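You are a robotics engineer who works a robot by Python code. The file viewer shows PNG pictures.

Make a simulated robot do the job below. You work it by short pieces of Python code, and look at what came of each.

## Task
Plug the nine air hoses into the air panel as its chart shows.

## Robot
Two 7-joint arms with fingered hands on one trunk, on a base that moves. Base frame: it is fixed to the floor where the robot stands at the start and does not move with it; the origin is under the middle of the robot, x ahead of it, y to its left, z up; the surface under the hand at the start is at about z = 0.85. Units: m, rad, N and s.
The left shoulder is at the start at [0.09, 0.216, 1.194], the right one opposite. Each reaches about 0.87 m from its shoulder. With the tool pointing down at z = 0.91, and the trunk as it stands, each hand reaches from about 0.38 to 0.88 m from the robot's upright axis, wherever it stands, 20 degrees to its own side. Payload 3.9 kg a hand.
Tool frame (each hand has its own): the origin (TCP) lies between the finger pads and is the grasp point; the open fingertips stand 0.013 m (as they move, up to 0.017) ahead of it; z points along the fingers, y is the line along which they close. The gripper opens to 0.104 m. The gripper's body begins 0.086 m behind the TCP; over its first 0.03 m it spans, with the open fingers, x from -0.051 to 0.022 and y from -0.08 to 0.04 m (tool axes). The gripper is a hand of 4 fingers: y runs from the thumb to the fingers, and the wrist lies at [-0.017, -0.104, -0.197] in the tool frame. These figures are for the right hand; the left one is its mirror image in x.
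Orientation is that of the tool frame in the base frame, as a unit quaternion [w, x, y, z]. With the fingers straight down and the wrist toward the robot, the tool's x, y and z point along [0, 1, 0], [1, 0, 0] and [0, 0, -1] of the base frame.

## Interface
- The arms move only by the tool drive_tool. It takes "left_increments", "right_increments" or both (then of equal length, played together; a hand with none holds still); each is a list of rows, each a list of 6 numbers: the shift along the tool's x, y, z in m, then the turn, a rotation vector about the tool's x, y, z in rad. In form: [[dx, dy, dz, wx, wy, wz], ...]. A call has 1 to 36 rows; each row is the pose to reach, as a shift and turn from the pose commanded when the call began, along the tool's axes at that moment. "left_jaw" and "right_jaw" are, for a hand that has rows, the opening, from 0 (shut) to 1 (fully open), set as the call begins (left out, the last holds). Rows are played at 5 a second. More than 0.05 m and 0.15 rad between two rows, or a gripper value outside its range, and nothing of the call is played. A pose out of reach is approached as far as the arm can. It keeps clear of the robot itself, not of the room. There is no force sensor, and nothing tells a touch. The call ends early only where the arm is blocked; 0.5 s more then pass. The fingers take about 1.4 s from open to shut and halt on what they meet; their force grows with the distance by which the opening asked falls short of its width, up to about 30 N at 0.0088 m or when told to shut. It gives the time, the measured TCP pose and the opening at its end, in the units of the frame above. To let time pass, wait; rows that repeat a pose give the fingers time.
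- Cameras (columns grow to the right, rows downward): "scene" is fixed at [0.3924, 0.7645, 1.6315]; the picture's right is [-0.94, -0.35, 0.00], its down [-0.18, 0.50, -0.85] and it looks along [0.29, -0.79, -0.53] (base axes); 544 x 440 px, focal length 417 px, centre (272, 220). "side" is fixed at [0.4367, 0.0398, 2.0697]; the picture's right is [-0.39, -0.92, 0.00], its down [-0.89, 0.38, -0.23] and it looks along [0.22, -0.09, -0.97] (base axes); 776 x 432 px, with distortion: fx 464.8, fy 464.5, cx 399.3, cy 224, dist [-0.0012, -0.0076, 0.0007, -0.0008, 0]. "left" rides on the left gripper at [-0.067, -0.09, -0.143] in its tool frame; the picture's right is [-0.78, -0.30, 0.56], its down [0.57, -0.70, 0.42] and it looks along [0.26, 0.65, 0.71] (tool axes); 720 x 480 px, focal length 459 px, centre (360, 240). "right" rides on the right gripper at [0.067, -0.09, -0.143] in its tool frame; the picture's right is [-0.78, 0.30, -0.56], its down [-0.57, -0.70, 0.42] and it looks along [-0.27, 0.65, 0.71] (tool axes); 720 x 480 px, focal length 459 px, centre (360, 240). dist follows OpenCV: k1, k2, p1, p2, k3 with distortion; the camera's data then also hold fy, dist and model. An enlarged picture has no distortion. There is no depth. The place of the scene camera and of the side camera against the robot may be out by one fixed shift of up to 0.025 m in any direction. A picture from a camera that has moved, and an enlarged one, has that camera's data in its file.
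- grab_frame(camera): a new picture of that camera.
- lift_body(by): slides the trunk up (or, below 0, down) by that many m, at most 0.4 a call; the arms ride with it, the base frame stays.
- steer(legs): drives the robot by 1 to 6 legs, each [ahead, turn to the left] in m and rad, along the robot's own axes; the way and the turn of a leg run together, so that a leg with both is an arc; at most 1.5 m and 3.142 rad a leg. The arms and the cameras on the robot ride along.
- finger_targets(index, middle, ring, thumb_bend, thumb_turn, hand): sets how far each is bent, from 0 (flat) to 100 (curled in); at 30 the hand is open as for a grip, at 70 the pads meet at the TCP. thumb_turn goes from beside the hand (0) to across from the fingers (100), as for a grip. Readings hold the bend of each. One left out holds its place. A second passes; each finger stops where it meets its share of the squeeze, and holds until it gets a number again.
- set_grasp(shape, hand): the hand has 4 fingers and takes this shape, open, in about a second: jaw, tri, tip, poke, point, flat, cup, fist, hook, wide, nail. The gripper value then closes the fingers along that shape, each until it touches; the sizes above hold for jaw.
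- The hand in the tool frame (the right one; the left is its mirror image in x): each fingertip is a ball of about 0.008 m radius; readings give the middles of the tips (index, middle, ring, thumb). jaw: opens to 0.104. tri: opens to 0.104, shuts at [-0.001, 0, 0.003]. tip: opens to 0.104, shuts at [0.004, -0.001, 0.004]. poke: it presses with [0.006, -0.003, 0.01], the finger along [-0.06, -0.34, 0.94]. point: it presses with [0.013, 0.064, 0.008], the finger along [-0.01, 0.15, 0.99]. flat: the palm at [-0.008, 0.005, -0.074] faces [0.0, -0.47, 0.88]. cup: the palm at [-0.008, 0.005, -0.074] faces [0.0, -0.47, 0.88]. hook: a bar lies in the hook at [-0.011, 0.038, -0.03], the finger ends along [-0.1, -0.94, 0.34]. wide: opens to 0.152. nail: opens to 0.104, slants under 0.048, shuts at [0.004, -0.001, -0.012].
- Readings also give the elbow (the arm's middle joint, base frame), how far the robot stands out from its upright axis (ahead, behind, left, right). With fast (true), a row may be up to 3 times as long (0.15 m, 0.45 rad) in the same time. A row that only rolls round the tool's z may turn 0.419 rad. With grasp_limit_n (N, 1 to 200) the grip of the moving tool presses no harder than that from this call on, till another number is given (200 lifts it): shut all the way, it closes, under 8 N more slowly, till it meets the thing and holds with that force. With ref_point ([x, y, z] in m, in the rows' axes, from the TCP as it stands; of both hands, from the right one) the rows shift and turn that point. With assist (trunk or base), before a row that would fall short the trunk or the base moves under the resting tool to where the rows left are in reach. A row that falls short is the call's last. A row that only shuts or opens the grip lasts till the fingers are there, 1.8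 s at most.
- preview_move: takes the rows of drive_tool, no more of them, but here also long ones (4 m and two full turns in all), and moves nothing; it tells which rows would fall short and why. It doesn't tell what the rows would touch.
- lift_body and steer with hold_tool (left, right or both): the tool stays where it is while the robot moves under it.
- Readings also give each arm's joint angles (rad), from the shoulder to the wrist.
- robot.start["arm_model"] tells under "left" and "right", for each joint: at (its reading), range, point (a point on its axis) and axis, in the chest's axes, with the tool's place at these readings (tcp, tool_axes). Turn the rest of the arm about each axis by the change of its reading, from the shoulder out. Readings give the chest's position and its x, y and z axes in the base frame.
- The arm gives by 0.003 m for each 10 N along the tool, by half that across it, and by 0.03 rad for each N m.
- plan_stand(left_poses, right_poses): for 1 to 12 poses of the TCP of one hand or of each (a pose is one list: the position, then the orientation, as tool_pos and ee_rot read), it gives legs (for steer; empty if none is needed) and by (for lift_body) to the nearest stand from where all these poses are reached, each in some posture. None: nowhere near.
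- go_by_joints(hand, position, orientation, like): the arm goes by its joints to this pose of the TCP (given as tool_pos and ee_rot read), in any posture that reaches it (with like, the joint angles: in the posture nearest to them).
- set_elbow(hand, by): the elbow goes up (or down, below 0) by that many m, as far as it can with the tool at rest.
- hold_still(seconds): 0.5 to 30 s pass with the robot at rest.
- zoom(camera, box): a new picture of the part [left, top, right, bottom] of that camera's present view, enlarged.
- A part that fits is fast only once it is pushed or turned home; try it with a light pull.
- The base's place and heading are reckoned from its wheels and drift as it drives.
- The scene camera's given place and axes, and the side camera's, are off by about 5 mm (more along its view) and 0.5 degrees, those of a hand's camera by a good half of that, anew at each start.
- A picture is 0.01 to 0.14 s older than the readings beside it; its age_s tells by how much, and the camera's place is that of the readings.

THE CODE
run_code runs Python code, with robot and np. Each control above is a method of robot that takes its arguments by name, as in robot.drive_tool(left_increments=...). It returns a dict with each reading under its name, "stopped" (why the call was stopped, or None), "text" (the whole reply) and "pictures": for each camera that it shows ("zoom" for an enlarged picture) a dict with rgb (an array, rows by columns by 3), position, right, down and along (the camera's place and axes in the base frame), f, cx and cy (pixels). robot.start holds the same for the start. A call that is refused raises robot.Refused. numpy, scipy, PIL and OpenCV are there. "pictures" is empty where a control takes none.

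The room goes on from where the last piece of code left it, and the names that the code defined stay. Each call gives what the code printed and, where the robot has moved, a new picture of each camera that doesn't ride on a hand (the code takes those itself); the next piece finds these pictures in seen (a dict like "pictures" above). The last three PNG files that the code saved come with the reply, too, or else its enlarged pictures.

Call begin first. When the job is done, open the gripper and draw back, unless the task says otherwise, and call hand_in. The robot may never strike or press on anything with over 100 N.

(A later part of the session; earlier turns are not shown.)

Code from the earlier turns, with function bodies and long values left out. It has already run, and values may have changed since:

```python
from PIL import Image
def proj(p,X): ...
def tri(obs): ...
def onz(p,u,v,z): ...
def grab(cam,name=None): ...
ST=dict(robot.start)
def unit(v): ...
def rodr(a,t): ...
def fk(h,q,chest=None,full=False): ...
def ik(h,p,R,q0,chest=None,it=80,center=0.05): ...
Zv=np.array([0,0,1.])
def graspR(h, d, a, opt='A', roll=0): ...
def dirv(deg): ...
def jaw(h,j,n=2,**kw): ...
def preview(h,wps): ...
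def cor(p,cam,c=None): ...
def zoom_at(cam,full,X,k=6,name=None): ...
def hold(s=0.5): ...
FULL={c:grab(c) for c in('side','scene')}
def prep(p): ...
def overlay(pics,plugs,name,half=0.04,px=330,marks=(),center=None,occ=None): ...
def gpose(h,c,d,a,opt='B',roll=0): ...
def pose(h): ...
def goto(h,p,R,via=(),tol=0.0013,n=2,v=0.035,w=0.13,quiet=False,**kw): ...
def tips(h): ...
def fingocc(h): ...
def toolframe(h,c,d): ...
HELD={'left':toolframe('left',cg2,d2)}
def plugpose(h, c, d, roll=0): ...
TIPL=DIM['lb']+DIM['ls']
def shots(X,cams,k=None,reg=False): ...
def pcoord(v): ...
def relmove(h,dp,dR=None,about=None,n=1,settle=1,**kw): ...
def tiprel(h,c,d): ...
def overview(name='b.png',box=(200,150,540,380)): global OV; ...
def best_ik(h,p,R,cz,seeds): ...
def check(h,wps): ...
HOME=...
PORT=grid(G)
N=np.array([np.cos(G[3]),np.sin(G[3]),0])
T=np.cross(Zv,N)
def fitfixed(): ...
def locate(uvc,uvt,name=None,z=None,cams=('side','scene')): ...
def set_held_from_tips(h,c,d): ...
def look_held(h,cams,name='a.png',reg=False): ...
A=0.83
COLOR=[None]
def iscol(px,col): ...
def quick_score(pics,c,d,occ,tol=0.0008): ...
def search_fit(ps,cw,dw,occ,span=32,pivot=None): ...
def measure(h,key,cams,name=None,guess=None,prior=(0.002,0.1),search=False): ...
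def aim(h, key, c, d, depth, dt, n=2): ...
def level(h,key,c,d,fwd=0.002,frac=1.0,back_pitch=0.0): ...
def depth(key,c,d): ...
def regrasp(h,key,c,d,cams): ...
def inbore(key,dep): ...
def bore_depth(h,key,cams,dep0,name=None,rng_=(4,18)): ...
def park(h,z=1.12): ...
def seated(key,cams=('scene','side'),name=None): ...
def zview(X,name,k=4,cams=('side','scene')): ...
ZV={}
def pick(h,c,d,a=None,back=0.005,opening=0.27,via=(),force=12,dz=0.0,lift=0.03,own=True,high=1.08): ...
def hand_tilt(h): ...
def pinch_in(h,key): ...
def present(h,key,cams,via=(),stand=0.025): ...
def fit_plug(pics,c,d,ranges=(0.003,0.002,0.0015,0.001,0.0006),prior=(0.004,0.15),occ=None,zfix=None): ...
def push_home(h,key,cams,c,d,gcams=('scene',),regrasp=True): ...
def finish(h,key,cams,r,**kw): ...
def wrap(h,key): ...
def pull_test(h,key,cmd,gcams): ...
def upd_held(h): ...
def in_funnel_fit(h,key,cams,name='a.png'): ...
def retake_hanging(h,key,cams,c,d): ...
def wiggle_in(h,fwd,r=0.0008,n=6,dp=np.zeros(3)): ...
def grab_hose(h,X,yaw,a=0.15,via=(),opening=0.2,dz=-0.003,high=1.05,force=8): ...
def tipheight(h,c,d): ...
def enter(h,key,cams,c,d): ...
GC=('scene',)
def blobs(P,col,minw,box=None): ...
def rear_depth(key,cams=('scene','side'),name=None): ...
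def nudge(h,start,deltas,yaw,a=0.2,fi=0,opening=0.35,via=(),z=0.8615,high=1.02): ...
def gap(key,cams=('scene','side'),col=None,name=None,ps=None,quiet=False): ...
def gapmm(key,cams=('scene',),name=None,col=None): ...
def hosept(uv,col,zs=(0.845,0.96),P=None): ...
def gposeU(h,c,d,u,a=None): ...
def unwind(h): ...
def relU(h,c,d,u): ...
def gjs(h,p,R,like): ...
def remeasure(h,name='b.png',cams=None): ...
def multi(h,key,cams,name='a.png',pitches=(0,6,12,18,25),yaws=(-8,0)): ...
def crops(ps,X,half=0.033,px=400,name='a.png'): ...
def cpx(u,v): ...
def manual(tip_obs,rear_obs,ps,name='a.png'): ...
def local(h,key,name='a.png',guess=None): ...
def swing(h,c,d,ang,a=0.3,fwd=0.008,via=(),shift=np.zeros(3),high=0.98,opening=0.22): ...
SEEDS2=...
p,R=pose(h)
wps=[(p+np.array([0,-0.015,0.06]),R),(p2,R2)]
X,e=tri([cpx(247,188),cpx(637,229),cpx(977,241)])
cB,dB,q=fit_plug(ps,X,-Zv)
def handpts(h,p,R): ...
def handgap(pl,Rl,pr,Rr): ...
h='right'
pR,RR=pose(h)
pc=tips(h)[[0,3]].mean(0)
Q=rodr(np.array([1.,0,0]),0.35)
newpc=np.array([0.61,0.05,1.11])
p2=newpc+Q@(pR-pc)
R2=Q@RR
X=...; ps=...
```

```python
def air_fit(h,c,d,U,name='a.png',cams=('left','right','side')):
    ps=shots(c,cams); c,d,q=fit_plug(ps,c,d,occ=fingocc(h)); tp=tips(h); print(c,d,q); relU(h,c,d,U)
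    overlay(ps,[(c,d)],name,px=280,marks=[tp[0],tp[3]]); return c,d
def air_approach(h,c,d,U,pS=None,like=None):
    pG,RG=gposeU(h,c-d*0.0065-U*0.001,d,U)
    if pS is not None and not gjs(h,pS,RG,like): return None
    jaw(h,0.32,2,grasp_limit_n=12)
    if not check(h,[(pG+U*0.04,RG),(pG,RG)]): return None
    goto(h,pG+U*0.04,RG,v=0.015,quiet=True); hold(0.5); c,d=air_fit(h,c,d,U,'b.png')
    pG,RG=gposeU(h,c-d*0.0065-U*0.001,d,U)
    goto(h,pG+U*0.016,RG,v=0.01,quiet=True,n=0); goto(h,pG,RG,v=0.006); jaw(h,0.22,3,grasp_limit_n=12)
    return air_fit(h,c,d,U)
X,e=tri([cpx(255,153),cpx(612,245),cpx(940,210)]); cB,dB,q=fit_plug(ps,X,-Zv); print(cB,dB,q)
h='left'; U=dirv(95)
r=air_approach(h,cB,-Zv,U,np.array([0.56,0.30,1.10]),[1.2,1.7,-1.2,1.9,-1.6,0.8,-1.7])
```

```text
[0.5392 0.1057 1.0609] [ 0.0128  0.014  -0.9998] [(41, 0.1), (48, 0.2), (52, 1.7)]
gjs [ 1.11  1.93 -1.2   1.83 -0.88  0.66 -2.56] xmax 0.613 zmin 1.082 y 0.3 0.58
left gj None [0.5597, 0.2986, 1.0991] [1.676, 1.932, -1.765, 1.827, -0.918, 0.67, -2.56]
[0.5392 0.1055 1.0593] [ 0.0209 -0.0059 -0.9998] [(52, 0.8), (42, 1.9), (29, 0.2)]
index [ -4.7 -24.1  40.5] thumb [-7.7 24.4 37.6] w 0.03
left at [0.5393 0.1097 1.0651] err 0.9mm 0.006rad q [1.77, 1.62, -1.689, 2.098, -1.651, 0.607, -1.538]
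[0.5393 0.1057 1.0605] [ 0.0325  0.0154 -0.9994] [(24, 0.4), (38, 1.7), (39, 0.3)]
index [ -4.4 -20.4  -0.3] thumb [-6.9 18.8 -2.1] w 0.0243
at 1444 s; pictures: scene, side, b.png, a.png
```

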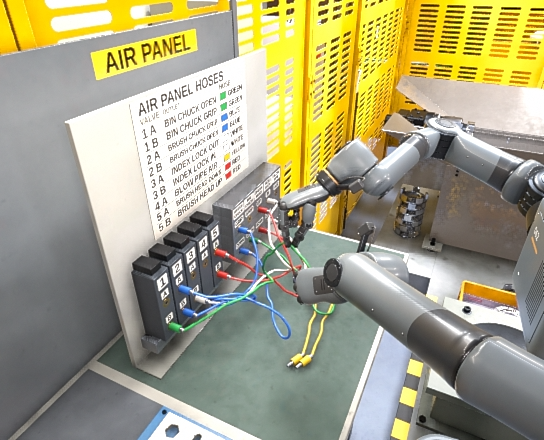

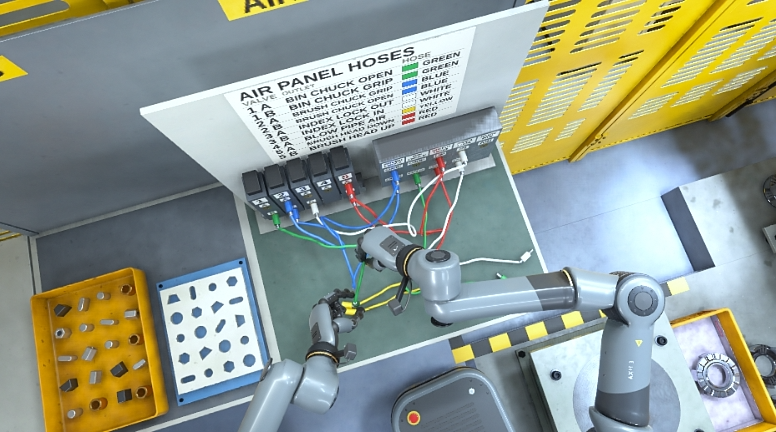

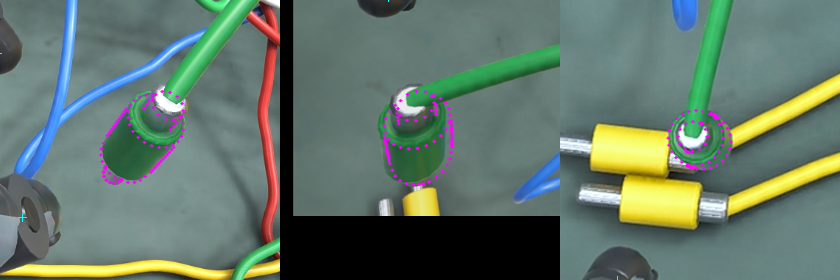

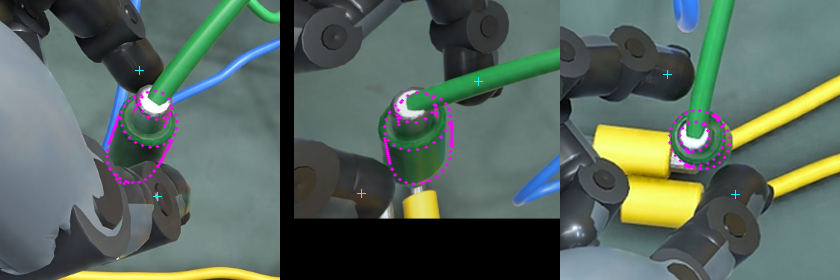

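```python
def air_close(h,c,d,U):
    relmove(h,-U*0.0007-d*0.0007,n=2); jaw(h,0.0,4,grasp_limit_n=14); c,d=air_fit(h,c,d,U,'b.png'); HELD[h]=toolframe(h,c,d); return c,d
def turn_path(h,p2,R2,like,n=6):
    ch=ST['chest position']; q0=np.array(ST[h+'_joint angles']); p,R=pose(h); q1,e,mg=ik(h,p2,R2,like,ch,center=0.0); print(np.round(q0,2),np.round(q1,2),round(e,4))
    wps=[]
    for s in np.linspace(0,1,n+1)[1:]:
        pp,RR=fk(h,q0+(q1-q0)*s,ch); wps.append((p+(p2-p)*s,RR)); print('  d',np.round(RR@HELD[h][1],2),'z',np.round(RR[:,2],2))
    wps[-1]=(p2,R2); return wps
c,d=air_close(h,*r,U)
if 0.004<ST['left_gripper_width']<0.014:
    jaw('right',0.3,4); pR,RR=pose('right')
    goto('right',*HOME['right'],via=[(pR-RR[:,2]*0.035,RR),(pR+np.array([0.0,-0.12,0.08]),RR)],n=0,quiet=True,v=0.025)
    wps=turn_path(h,*plugpose(h,np.array([0.62,0.02,1.12]),dirv(-10)),[1.4,1.3,-1.5,1.8,-0.6,0.3,1.2])
    if check(h,wps[:3]):
        goto(h,*wps[2],via=wps[:2],v=0.012,w=0.07,n=0)
        if check(h,wps[3:]): goto(h,*wps[-1],via=wps[3:-1],v=0.012,w=0.07,n=0)
    hold(0.5); overview('a.png'); c1,d1=remeasure(h,'c.png')
```

```text
[0.5406 0.1074 1.0615] [ 0.0885  0.0593 -0.9943] [(20, 0.7), (14, 0.4), (44, 0.1)]
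index [ -4.8 -11.7  -4.4] thumb [-4.9 15.2 -2.5] w 0.0125
right at [ 0.5531 -0.4517  1.1469] err 4.7mm 0.005rad q [1.309, 2.161, -1.176, 2.056, 2.199, -0.623, -1.283]
[ 1.77  1.62 -1.69  2.1  -1.65  0.61 -1.53] [ 1.96  1.27 -1.93  1.84 -0.7   0.16  1.82] 0.0
  d [-0.12 -0.44 -0.89] z [ 0.25 -0.89 -0.38]
  d [-0.12 -0.84 -0.53] z [ 0.51 -0.86 -0.08]
  d [ 0.1  -0.99 -0.09] z [ 0.78 -0.63  0.02]
  d [ 0.47 -0.86  0.21] z [ 0.93 -0.34 -0.12]
  d [ 0.81 -0.53  0.24] z [ 0.9  -0.14 -0.42]
  d [ 0.98 -0.17 -0.  ] z [ 0.69 -0.12 -0.71]
left at [0.5773 0.0636 1.094 ] err 1.8mm 0.003rad q [1.738, 1.491, -1.738, 2.051, -1.349, 0.354, 0.255]
left at [0.6164 0.0226 1.1224] err 1.1mm 0.004rad q [1.946, 1.271, -1.92, 1.84, -0.703, 0.159, 1.817]
held [0.622  0.0207 1.121 ] yaw -5 pitch 5 [(27, 1.0), (19, 0.1), (28, 0.1)] 0.0133 tilt 0.78
index [ -8.1 -11.8  -3.7] thumb [-6.3 14.1 -1.6] middle [-34.4  10.7  51.2]
at 1467 s; pictures: scene, side, b.png, a.png, c.png
```

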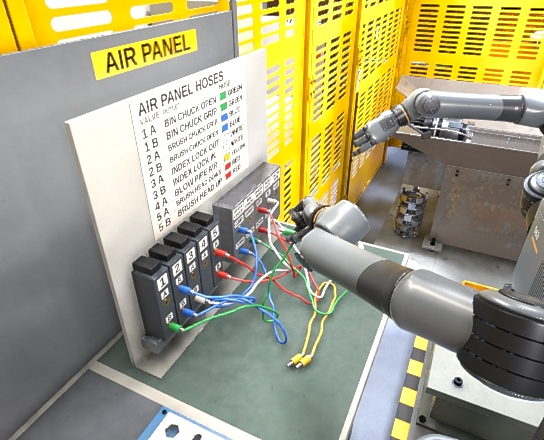

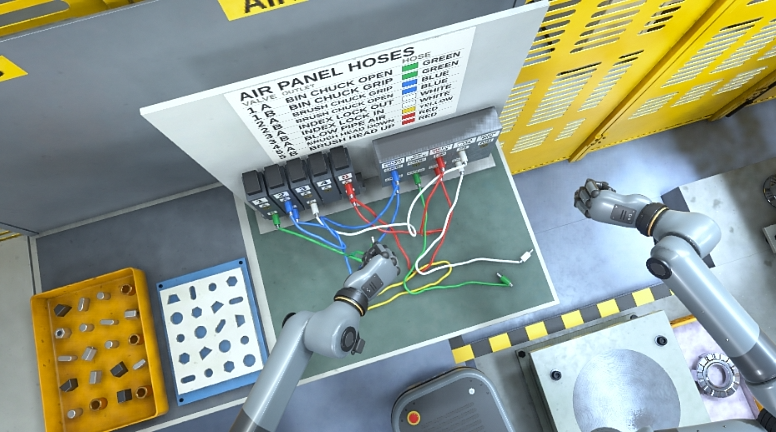

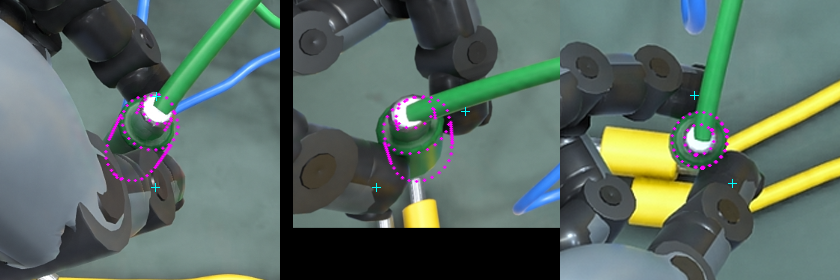

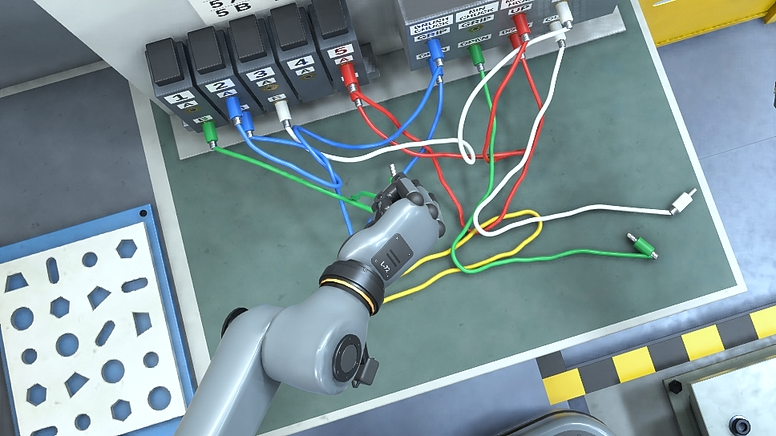

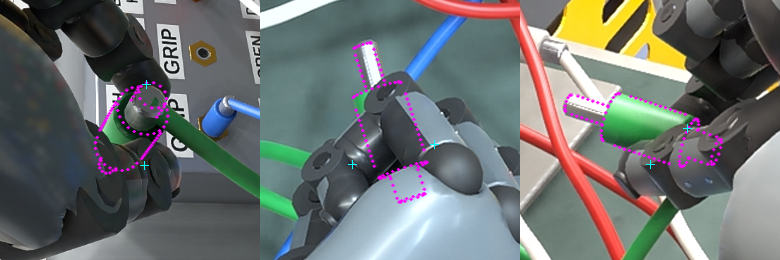

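```python
key='BIN_GRIP'; CAMS=[h,'scene','side']; HELD[h]=toolframe(h,c1,d1)
dt=unit(N+Zv*0.06)
wps=[plugpose(h,np.array([0.66,-0.09,1.11]),dt),plugpose(h,PORT[key]-N*(TIPL+0.06)+Zv*0.05,dt),plugpose(h,PORT[key]-N*(TIPL+0.016)+Zv*0.03,dt)]
if check(h,wps+[plugpose(h,PORT[key]-N*(TIPL-0.02),N)]):
    goto(h,*wps[-1],via=wps[:-1],v=0.012,w=0.08,n=1); hold(0.5)
    overview('c.png'); c,d=measure(h,key,CAMS,'a.png',search=True); tiprel(h,c,d); print(hand_tilt(h))
    z=cor(zoom_at('scene',FULL['scene'],np.array([0.72,-0.02,0.98]),3.0),'scene'); Image.fromarray(z['rgb']).save('b.png')
```

```text
left at [ 0.7472 -0.1451  1.0512] err 1.7mm 0.003rad q [1.693, 0.478, -1.751, 0.944, -0.508, 0.274, 1.621]
BIN_GRIP tip [-16.4  -0.6  32. ] ang [-3.1  3.3] dev [-1.6  0.3  1.2] [(26, 0.1), (26, 0.2), (10, 0.2)] w 0.0126 S
index [ -5.9 -12.5  -5.1] thumb [-4.3 15.  -3. ] middle [-33.5   8.2  49.9]
0.7456429241043283
at 1473 s; pictures: scene, side, c.png, a.png, b.png
```

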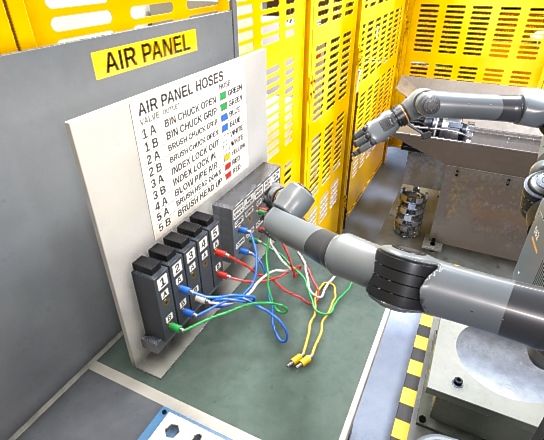

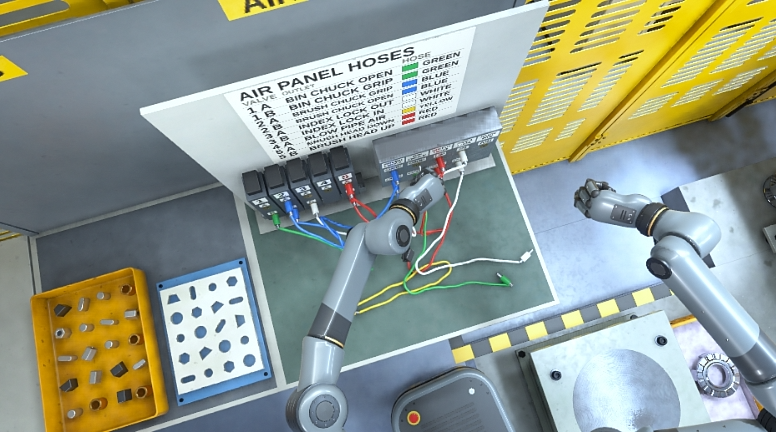

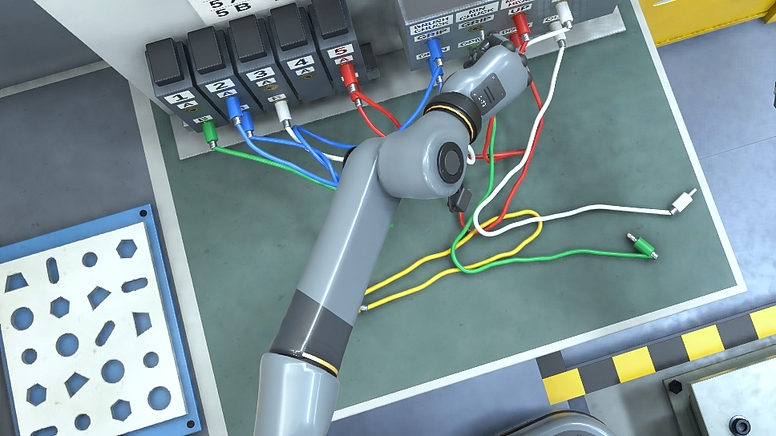

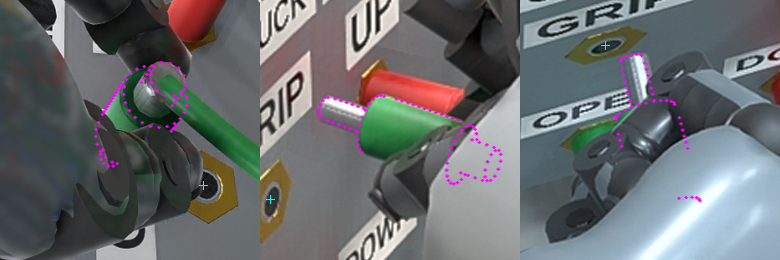

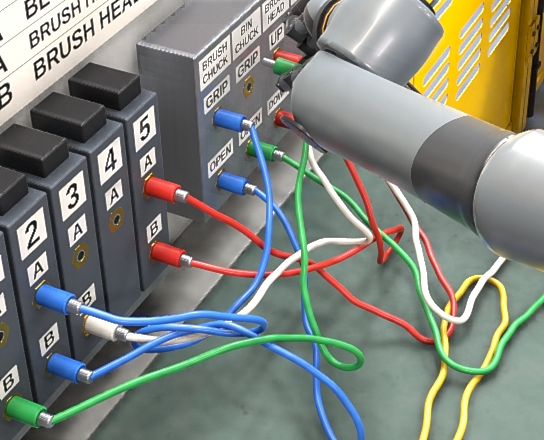

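```python
aim(h,key,c,d,-0.012,unit(N+Zv*0.03)); c,d=measure(h,key,CAMS,'b.png')
r=enter(h,key,CAMS,c,d); print(r,hand_tilt(h))
if r is not None: tiprel(h,*r)
```

```text
BIN_GRIP tip [-10.7   0.1  -0.5] ang [0.6 1.3] dev [ 0.7 -0.4 -0.8] [(25, 0.5), (28, 0.1), (9, 0.2)] w 0.0126 
BIN_GRIP tip [-9.   0.4 -0.1] ang [-1.1 -0.3] dev [0.2 0.7 0.3] [(29, 0.2), (30, 0.0), (13, 0.1)] w 0.0126 
BIN_GRIP tip [-2.4  1.2 -0.6] ang [-1.7 -1.5] dev [-0.1 -0.8  0.1] [(28, 0.2), (25, 0.2), (10, 0.1)] w 0.0125 
BIN_GRIP tip [ 3.8 -2.6 -2.1] ang [ 0.9 -4.9] dev [-1.   1.3 -0.2] [(24, 0.2), (27, 0.1), (8, 0.1)] w 0.0118 
  gap 12.0 tips -4.4 -0.0004
does not go in
None 0.6925731177867751
at 1478 s; pictures: scene, side, b.png, a.png
```

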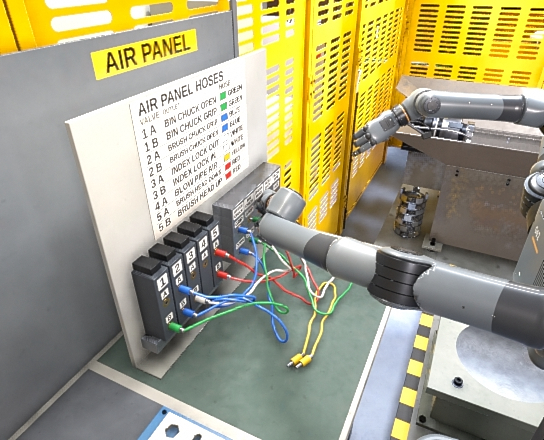

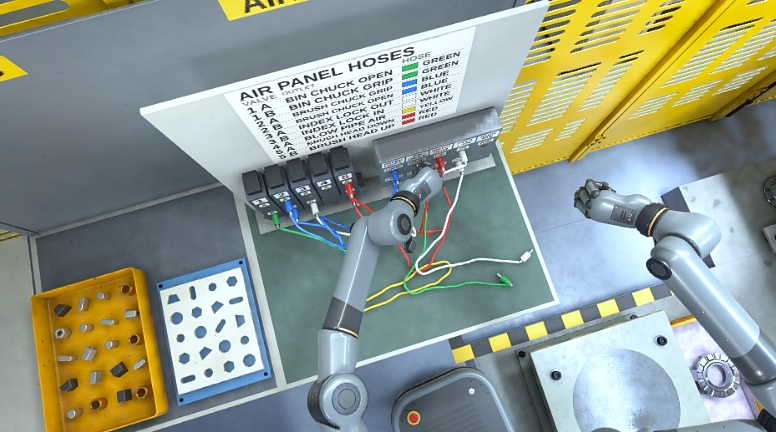

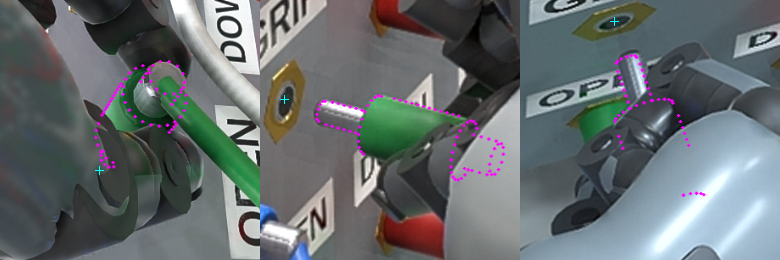

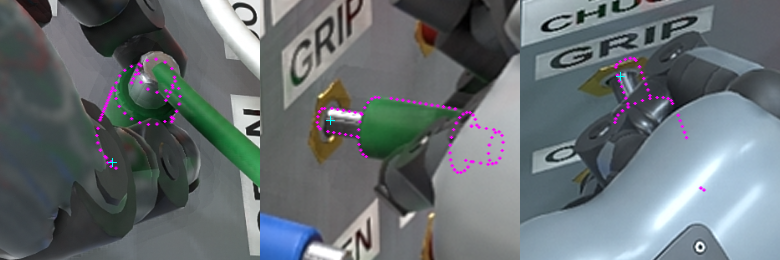

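```python
c,d=in_funnel_fit(h,key,CAMS)
c,d=local(h,key,'b.png',guess=inbore(key,0.0025)); crops(PS,PORT[key]-N*0.012,half=0.028,name='c.png')
print(pcoord(tips(h)[[0,3]].mean(0)-PORT[key])*1000)
```

```text
BIN_GRIP funnel fit: tip [2.7 1.5 0.6] ang [ 6.4 -1.1] [(27, 0.7), (28, 0.2), (8, 0.0)] w 0.0118 tilt 0.69 ch -0.0004
index [ -5.3 -13.1  -5.8] thumb [-3.  12.  -4.1] middle [-32.4  10.   48.8]
BIN_GRIP tip [2.7 1.2 0.5] ang [ 3.7 -1.2] [(12, 1.5), (24, 0.4), (8, 0.1)] tilt 0.69 w 0.0118
index [ -4.6 -14.3  -5.7] thumb [-3.5 10.8 -4. ] middle [-32.9   7.5  48.9]
[-28.7365  -2.6109  -3.6943]
at 1478 s; pictures: a.png, b.png, c.png
```

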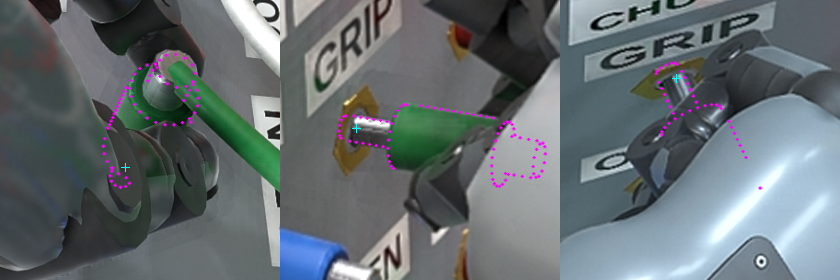

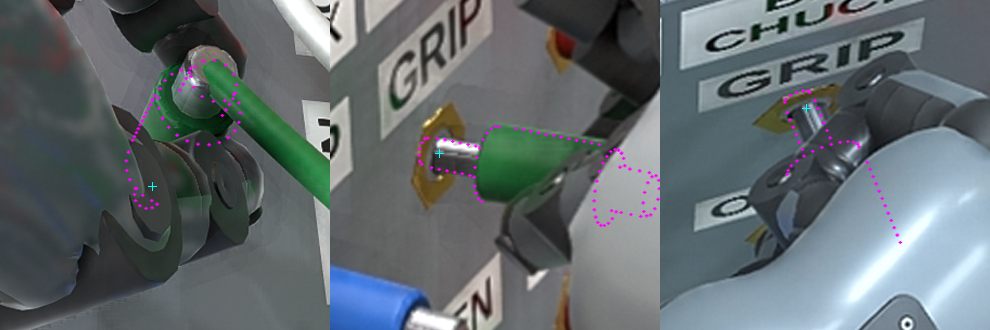

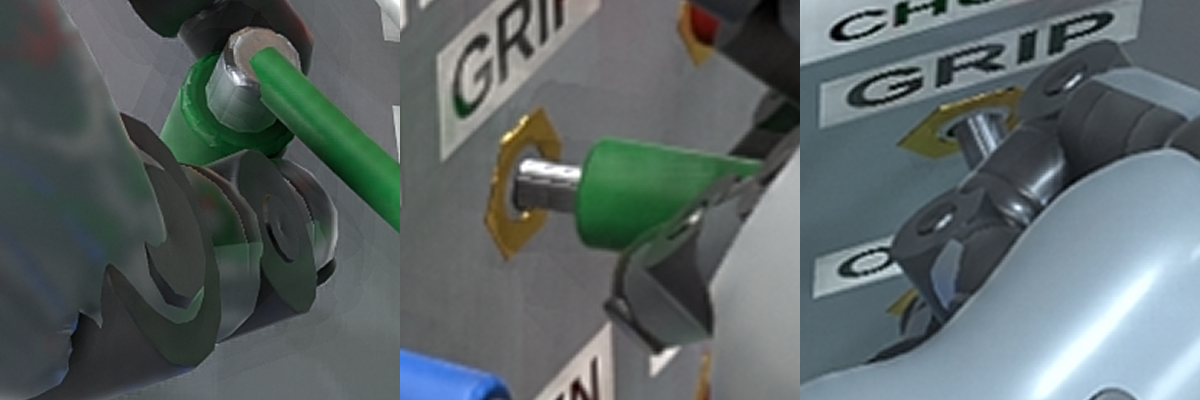

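```python
relmove(h,T*0.0025-Zv*0.001,-Zv*0.04-T*0.05,about=tips(h)[[0,3]].mean(0),n=4)
wiggle_in(h,0.004,n=6); g=gapmm(key,GC); print(g)
c,d=local(h,key,'b.png',guess=inbore(key,(14.5-g)/1000)); crops(PS,PORT[key]-N*0.012,half=0.028,name='c.png')
print(pcoord(tips(h)[[0,3]].mean(0)-PORT[key])*1000)
```

```text
6.8
BIN_GRIP tip [ 8.   0.4 -0. ] ang [ 0.  -0.4] [(27, 0.2), (27, 0.0), (3, 0.1)] tilt 0.74 w 0.011
index [ -6.1 -11.5  -6. ] thumb [-4.8 13.2 -2.9] middle [-36.7   9.6  47.6]
[-24.9819   1.2392  -4.263 ]
at 1481 s; pictures: scene, side, b.png, c.png
```

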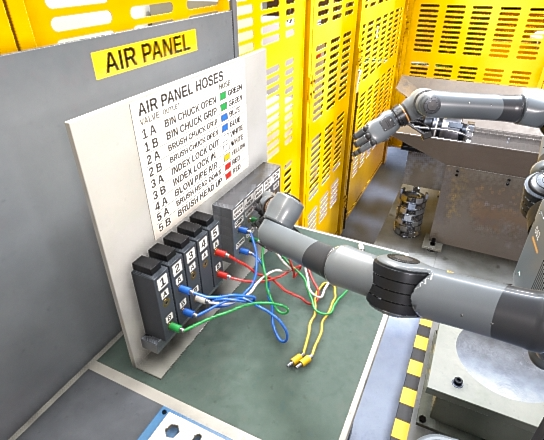

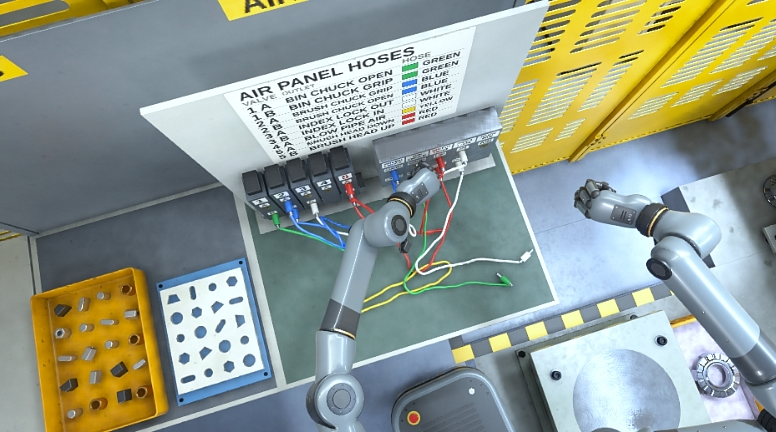

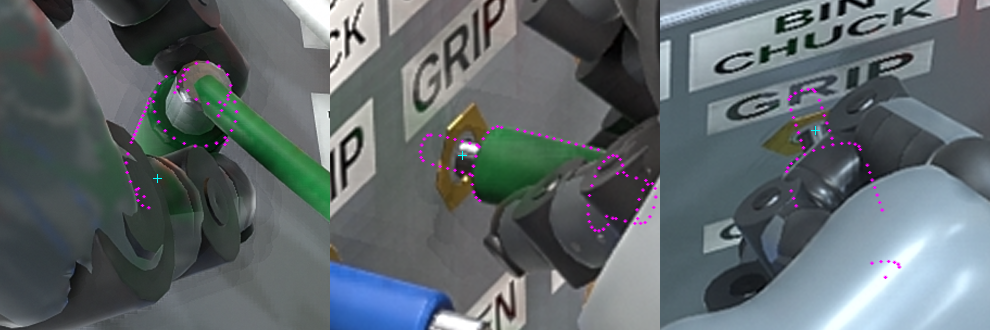

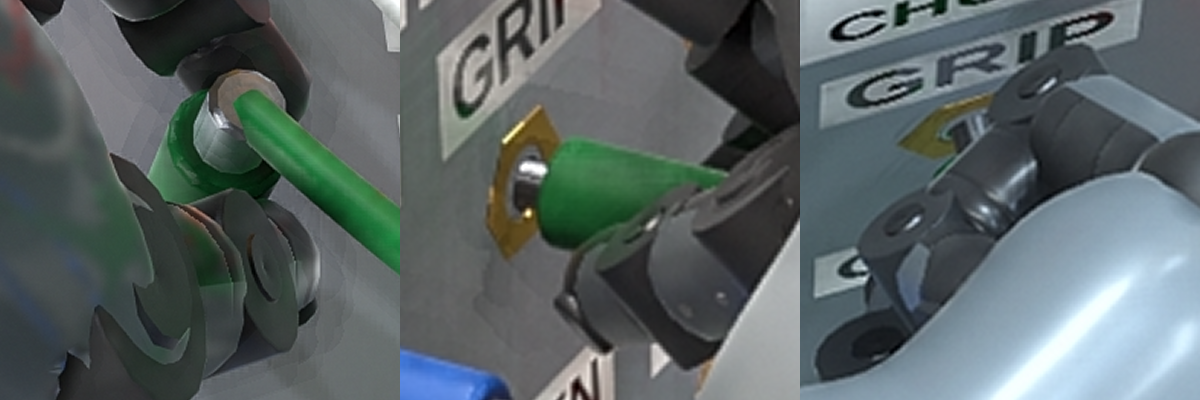

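```python
finish(h,key,CAMS,inbore(key,0.0078))
```

```text
let go: gap 6.8 (fit 6.7)
index [ -5.5 -19.7   0.2] thumb [-7.9 19.2 -1.9] middle [-34.4   8.6  42. ]
cmd 17 pinch 9.7 gap 4.2 ch -0.0030 | cmd 19 pinch 14.0 gap 0.8 ch -0.0005 | cmd 21 pinch 15.1 gap 0.2 ch -0.0010 | cmd 23 pinch 15.1 gap 0.2 ch -0.0022
under pull: gap 0.0 pinch -20.1 0.0015 0.0113
home True
left at [0.5598 0.5797 1.0766] err 3.4mm 0.009rad q [1.885, 2.072, -2.189, 1.51, -0.475, 0.593, 1.047]
BIN_GRIP final gap [0.2, -0.6]
at 1502 s; pictures: scene, side, b.png, a.png, c.png
```

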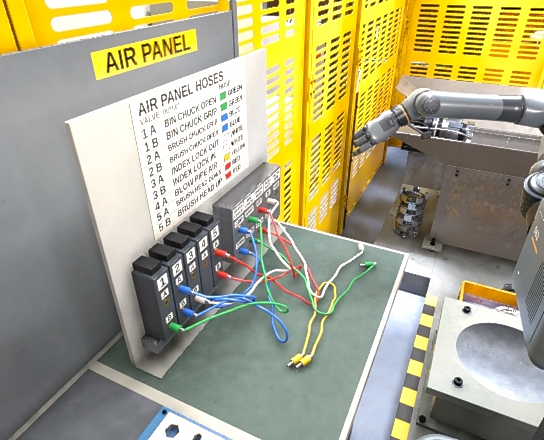

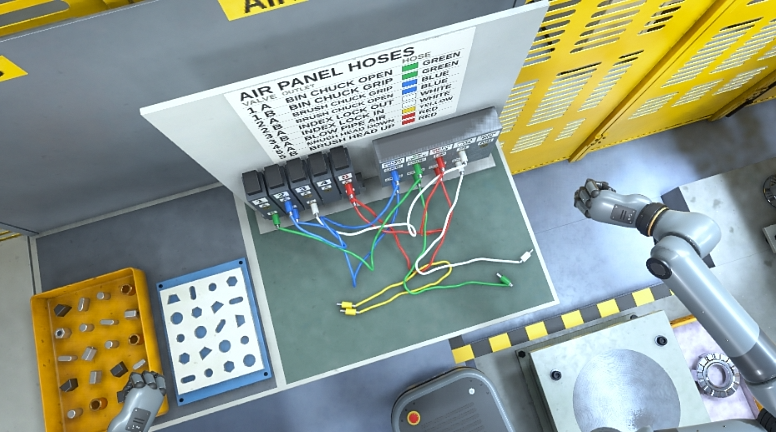

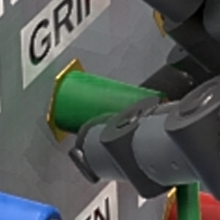

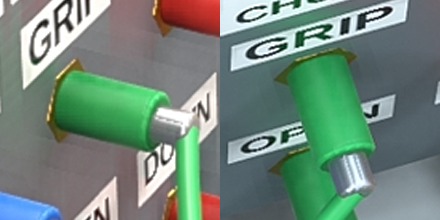

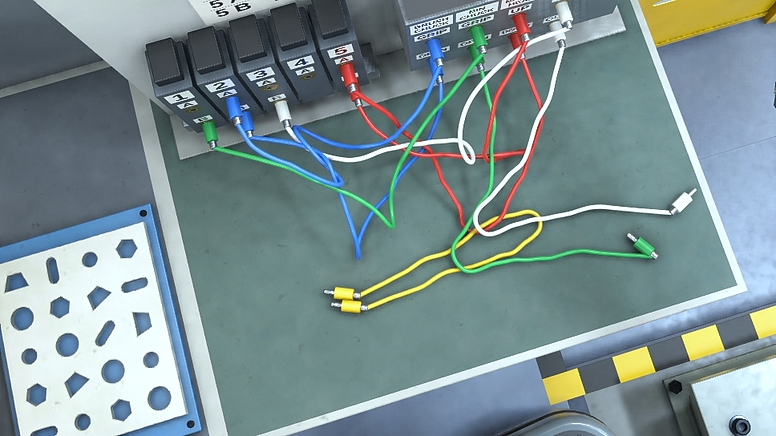

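```python
zview(np.array([0.62,-0.10,0.9]),'b.png',4)
zview(onz(OV,600,240,0.856),'a.png',5)
COLOR[0]='green'; cg2,dg2=locate((643,246),(629,234))
COLOR[0]='white'; cw2,dw2=locate((682,202),(695,188))
img=prep(ZV['side']); m=iscol(img,'green')
for u in (250,300,340,380,420):
    vs=np.where(m[:,u])[0]; vs=vs[vs>150]
    if len(vs): v=np.median(vs); print(u,v,onz(ZV['side'],u,v,0.855),hosept((u,v),'green',zs=(0.848,0.90)))
```

```text
plug [ 0.4591 -0.2667  0.8588] yaw 24 pitch -2 [(49, 0.1), (37, 0.1)]
plug [ 0.4945 -0.3442  0.858 ] yaw -70 pitch 3 [(33, 0.1), (34, 0.1)]
250 266.0 [ 0.4981 -0.1392  0.855 ] [(array([ 0.4981, -0.1391,  0.856 ]), 16.5)]
300 252.5 [ 0.4942 -0.1665  0.855 ] [(array([ 0.4941, -0.1663,  0.856 ]), 17.0)]
340 247.5 [ 0.4882 -0.1871  0.855 ] [(array([ 0.4883, -0.1873,  0.854 ]), 13.0)]
380 251.5 [ 0.478  -0.2056  0.855 ] [(array([ 0.478 , -0.2059,  0.8535]), 12.0)]
420 255.5 [ 0.4677 -0.2241  0.855 ] [(array([ 0.4677, -0.2242,  0.8545]), 13.5), (array([ 0.467 , -0.2175,  0.886 ]), 3.5), (array([ 0.4667, -0.215 ,  0.898 ]), 4.5)]
at 1502 s; pictures: b.png, a.png
```

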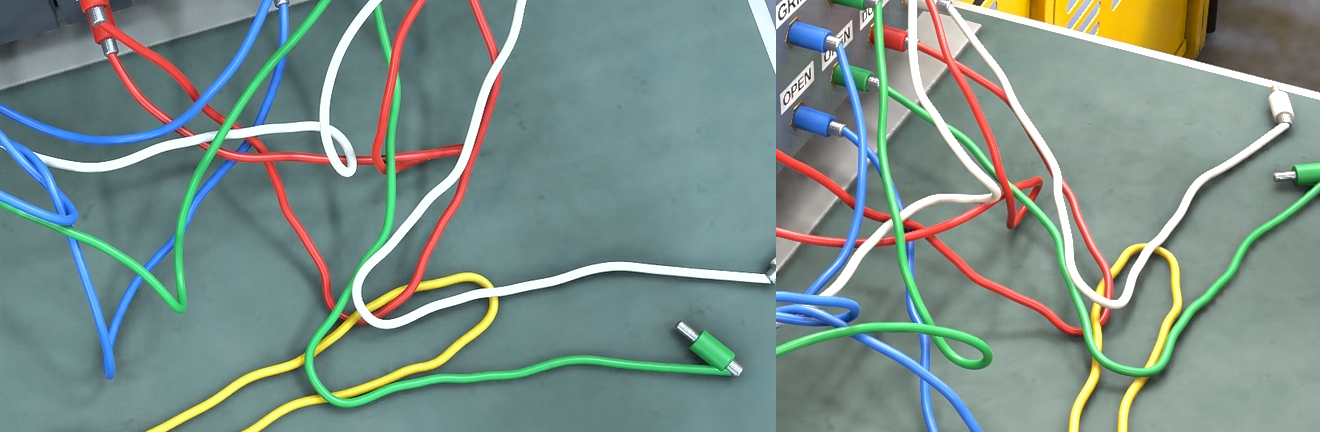

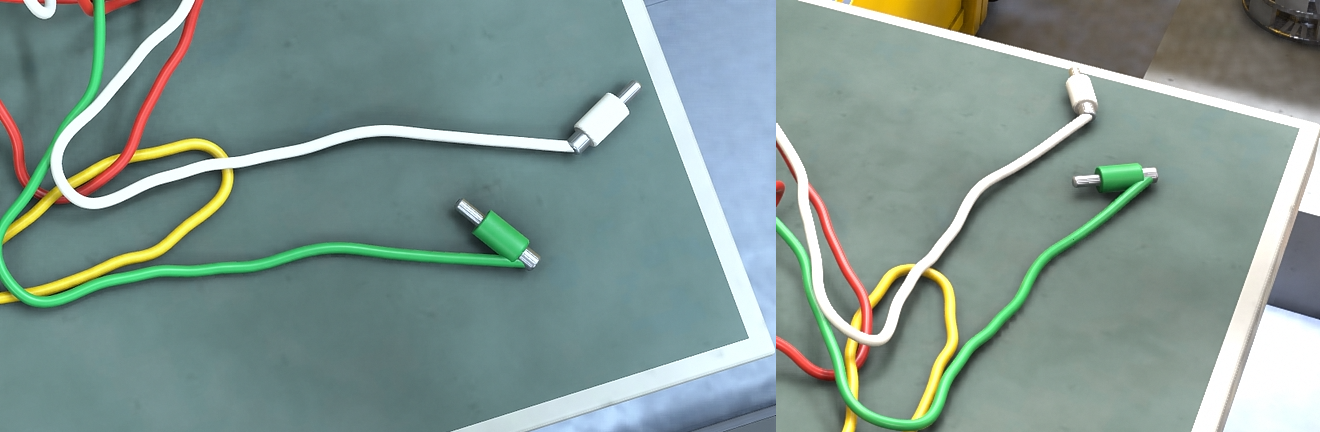

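```python
h='right'; COLOR[0]='green'; X=onz(ZV['side'],362,249.5,0.855); X[2]=0.8605; print(X,ST['right_joint angles'])
if gjs(h,np.array([0.52,-0.28,1.10]),graspR(h,dirv(40),0.2,'B'),[1.2,1.5,-1.0,1.8,1.8,-1.2,-1.2]):
    if grab_hose(h,X,62,a=0.1,opening=0.2,dz=-0.002,force=10,high=1.0):
        relmove(h,Zv*0.04,n=8); hold(0.5)
        z=cor(zoom_at('scene',FULL['scene'],np.array([0.47,-0.22,0.89]),5),'scene'); Image.fromarray(z['rgb']).save('b.png')
```

```text
[ 0.4827 -0.1973  0.8605] [1.384, 2.155, -1.248, 2.063, 2.166, -0.632, -1.265]
gjs [ 1.28  1.41 -0.88  1.58  2.41 -1.77 -1.66] xmax 0.560 zmin 1.100 y -0.45 -0.28
right gj None [0.519, -0.2801, 1.1007] [1.248, 1.403, -0.829, 1.578, 2.398, -1.782, -1.649]
0.0 [[0.006, -0.0047, 0.0013], [-0.0107, -0.0034, -0.0497], [-0.03, -0.0076, -0.0595], [-0.0026, -0.0079, 0.0047]]
at 1515 s; pictures: scene, side, a.png, b.png
```

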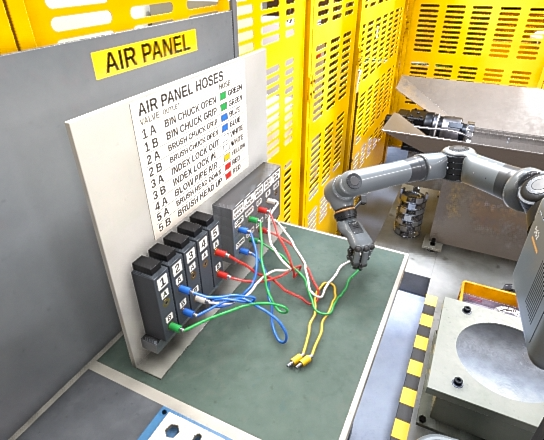

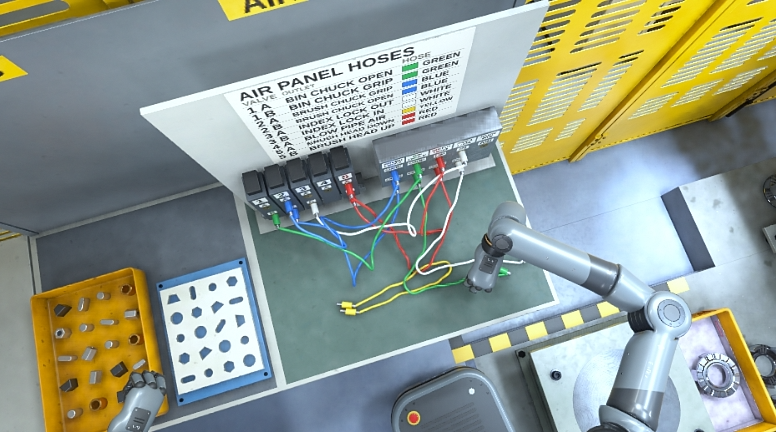

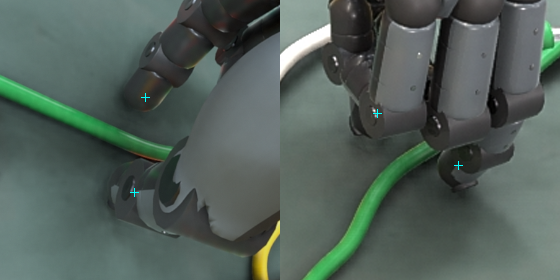

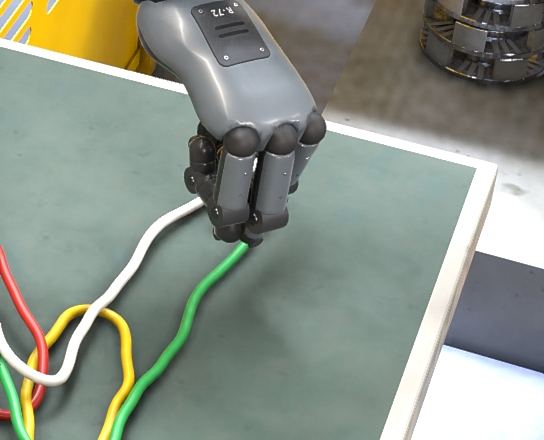

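```python
print(ST['right_fingertips'])
z=grab('right'); Image.fromarray(z['rgb']).save('a.png')
```

```text
[[0.0061, -0.0003, 0.0033], [-0.0112, -0.0038, -0.0481], [-0.0298, -0.0073, -0.0559], [-0.0028, -0.0064, 0.0022]]
at 1517 s; pictures: a.png
```

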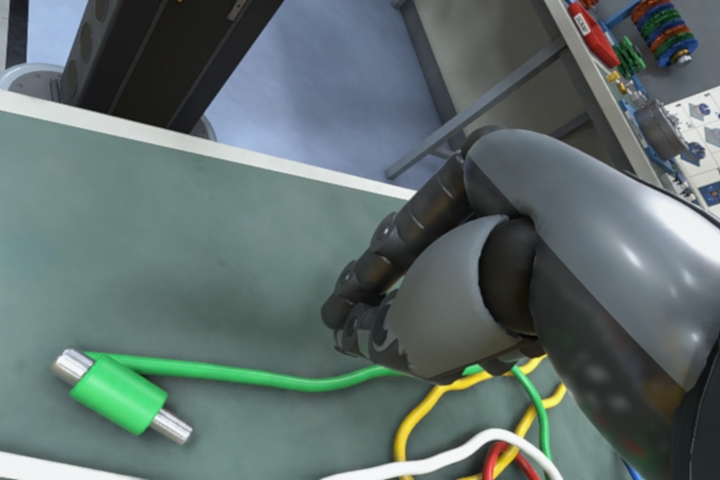

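```python
jaw(h,0.17,3,grasp_limit_n=10)
X=np.array([0.4827,-0.1973,0.8555]); p,R=gpose(h,X,dirv(62),0.0)
goto(h,p+Zv*0.02,R,v=0.01,quiet=True); 
z=cor(zoom_at('right',grab('right'),X,3),'right'); img=prep(z); uv=proj(z,X); print(uv)
overlay([z],[],'b.png',center=X,px=400,marks=[X,X+dirv(62)*0.02,X-dirv(62)*0.02],half=0.05)
goto(h,p,R,v=0.005,n=0); print(tips(h)[[0,3]])
jaw(h,0.0,4,grasp_limit_n=10); print(tips(h)[[0,3]],ST['right_fingertips'])
relmove(h,Zv*0.035,n=8); print(ST['right_fingertips'])
z=grab('right'); Image.fromarray(z['rgb']).save('a.png')
```

```text
[359.1592 238.8089]
right at [ 0.4842 -0.1952  0.8659] err 7.6mm 0.014rad q [1.009, 1.101, -1.058, 1.679, 2.098, -1.539, -1.651]
[[ 0.4675 -0.1908  0.8617]
 [ 0.4973 -0.2079  0.8621]]
[[ 0.4846 -0.2035  0.8637]
 [ 0.4968 -0.2063  0.8626]] [[0.0054, -0.0043, 0.0019], [-0.0113, -0.0035, -0.0539], [-0.0301, -0.0067, -0.0604], [-0.0011, -0.0151, 0.0026]]
[[0.0055, -0.0031, 0.0025], [-0.0114, -0.002, -0.0579], [-0.0294, -0.0044, -0.0642], [-0.001, -0.0121, 0.0012]]
at 1525 s; pictures: scene, side, b.png, a.png
```

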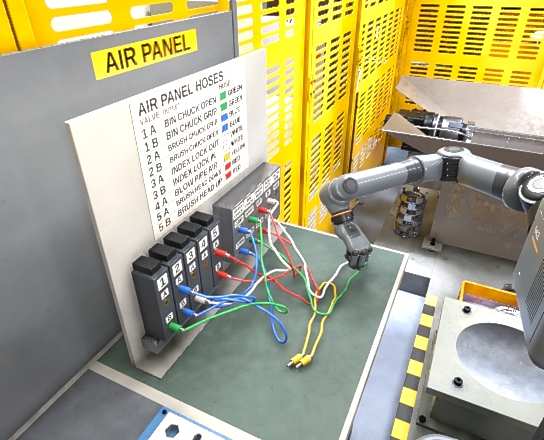

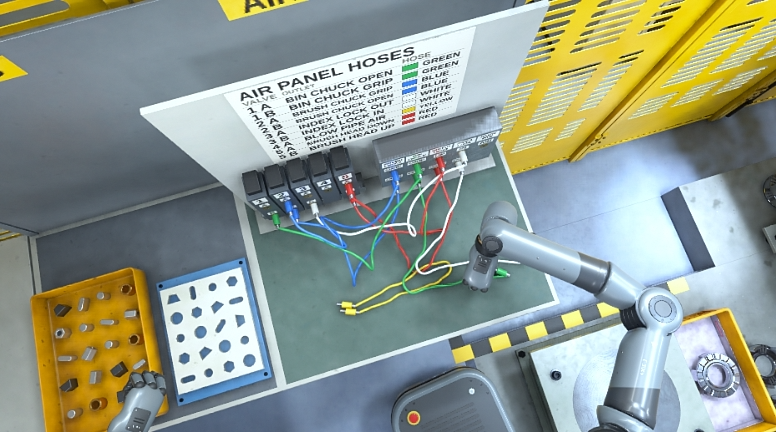

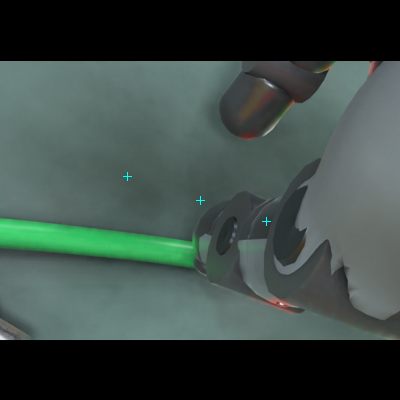

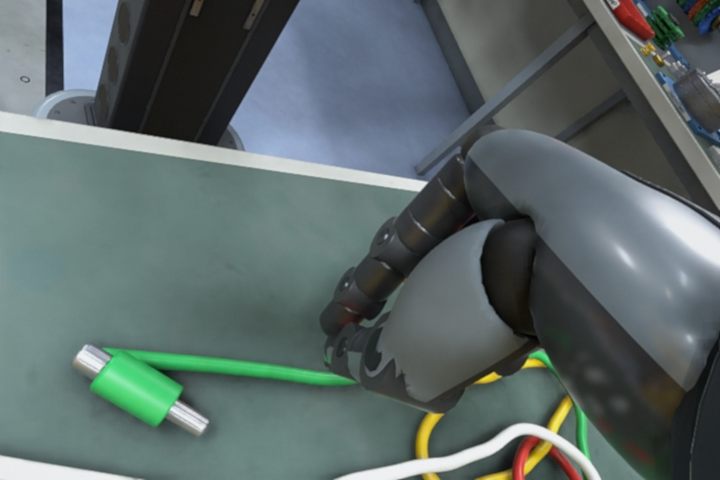

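```python
jaw(h,0.22,2); p,R=pose(h)
goto(h,np.array([0.52,-0.40,1.12]),graspR(h,dirv(20),0.3,'B'),via=[(p+Zv*0.1,R)],n=0,quiet=True)
overview('a.png')
for yaw in(-35,-50,-65,-80):
    cc=np.array([0.45,-0.262,0.859])+dirv(yaw)*0.022
    print(yaw,[best_ik('left',*gpose('left',cc,dirv(yaw),A),cz,SEEDS2) for cz in(1.1,1.2)])
cc=np.array([0.45,-0.262,0.859])+dirv(-55)*0.022; pp,RR=gpose('left',cc,dirv(-55),A)
print(ST['left_joint angles'])
print(preview('left',[(np.array([0.56,0.15,1.12]),graspR('left',dirv(-20),A,'B')),(pp+Zv*0.15,RR),(pp,RR)])[:400])
```

```text
-35 [(np.float64(0.82), array([ 1.4,  0.4, -1.7,  1.7, -0.1, -0.2,  0.7])), (np.float64(0.7), array([ 1. ,  0.3, -1.5,  1.5,  0.1, -0.2,  0.1]))]
-50 [(np.float64(0.83), array([ 1.5,  0.4, -1.7,  1.7,  0.6,  0.1, -0. ])), (np.float64(0.71), array([ 1.3,  0.3, -1.8,  1.5,  0.6,  0.1, -0.2]))]
-65 [(np.float64(0.74), array([ 1.4,  0.3, -1.7,  1.3, -0.1,  0.6,  0.6])), (np.float64(0.61), array([ 1.4,  0.2, -1.9,  1.2,  0.2,  0.6,  0.2]))]
-80 [(np.float64(0.59), array([ 1.4,  0.2, -1.5,  1. , -0.4,  1. ,  0.6])), (np.float64(0.42), array([ 1.2,  0. , -1.6,  0.7, -0.4,  1.1,  0.4]))]
[1.88, 2.073, -2.176, 1.51, -0.482, 0.597, 1.056]
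every row is in reach
left fingertips at the last pose, as now bent (base frame): [[0.446, -0.295, 0.859], [0.456, -0.254, 0.901], [0.467, -0.255, 0.919], [0.481, -0.268, 0.856]]
at 1529 s; pictures: scene, side, a.png
```

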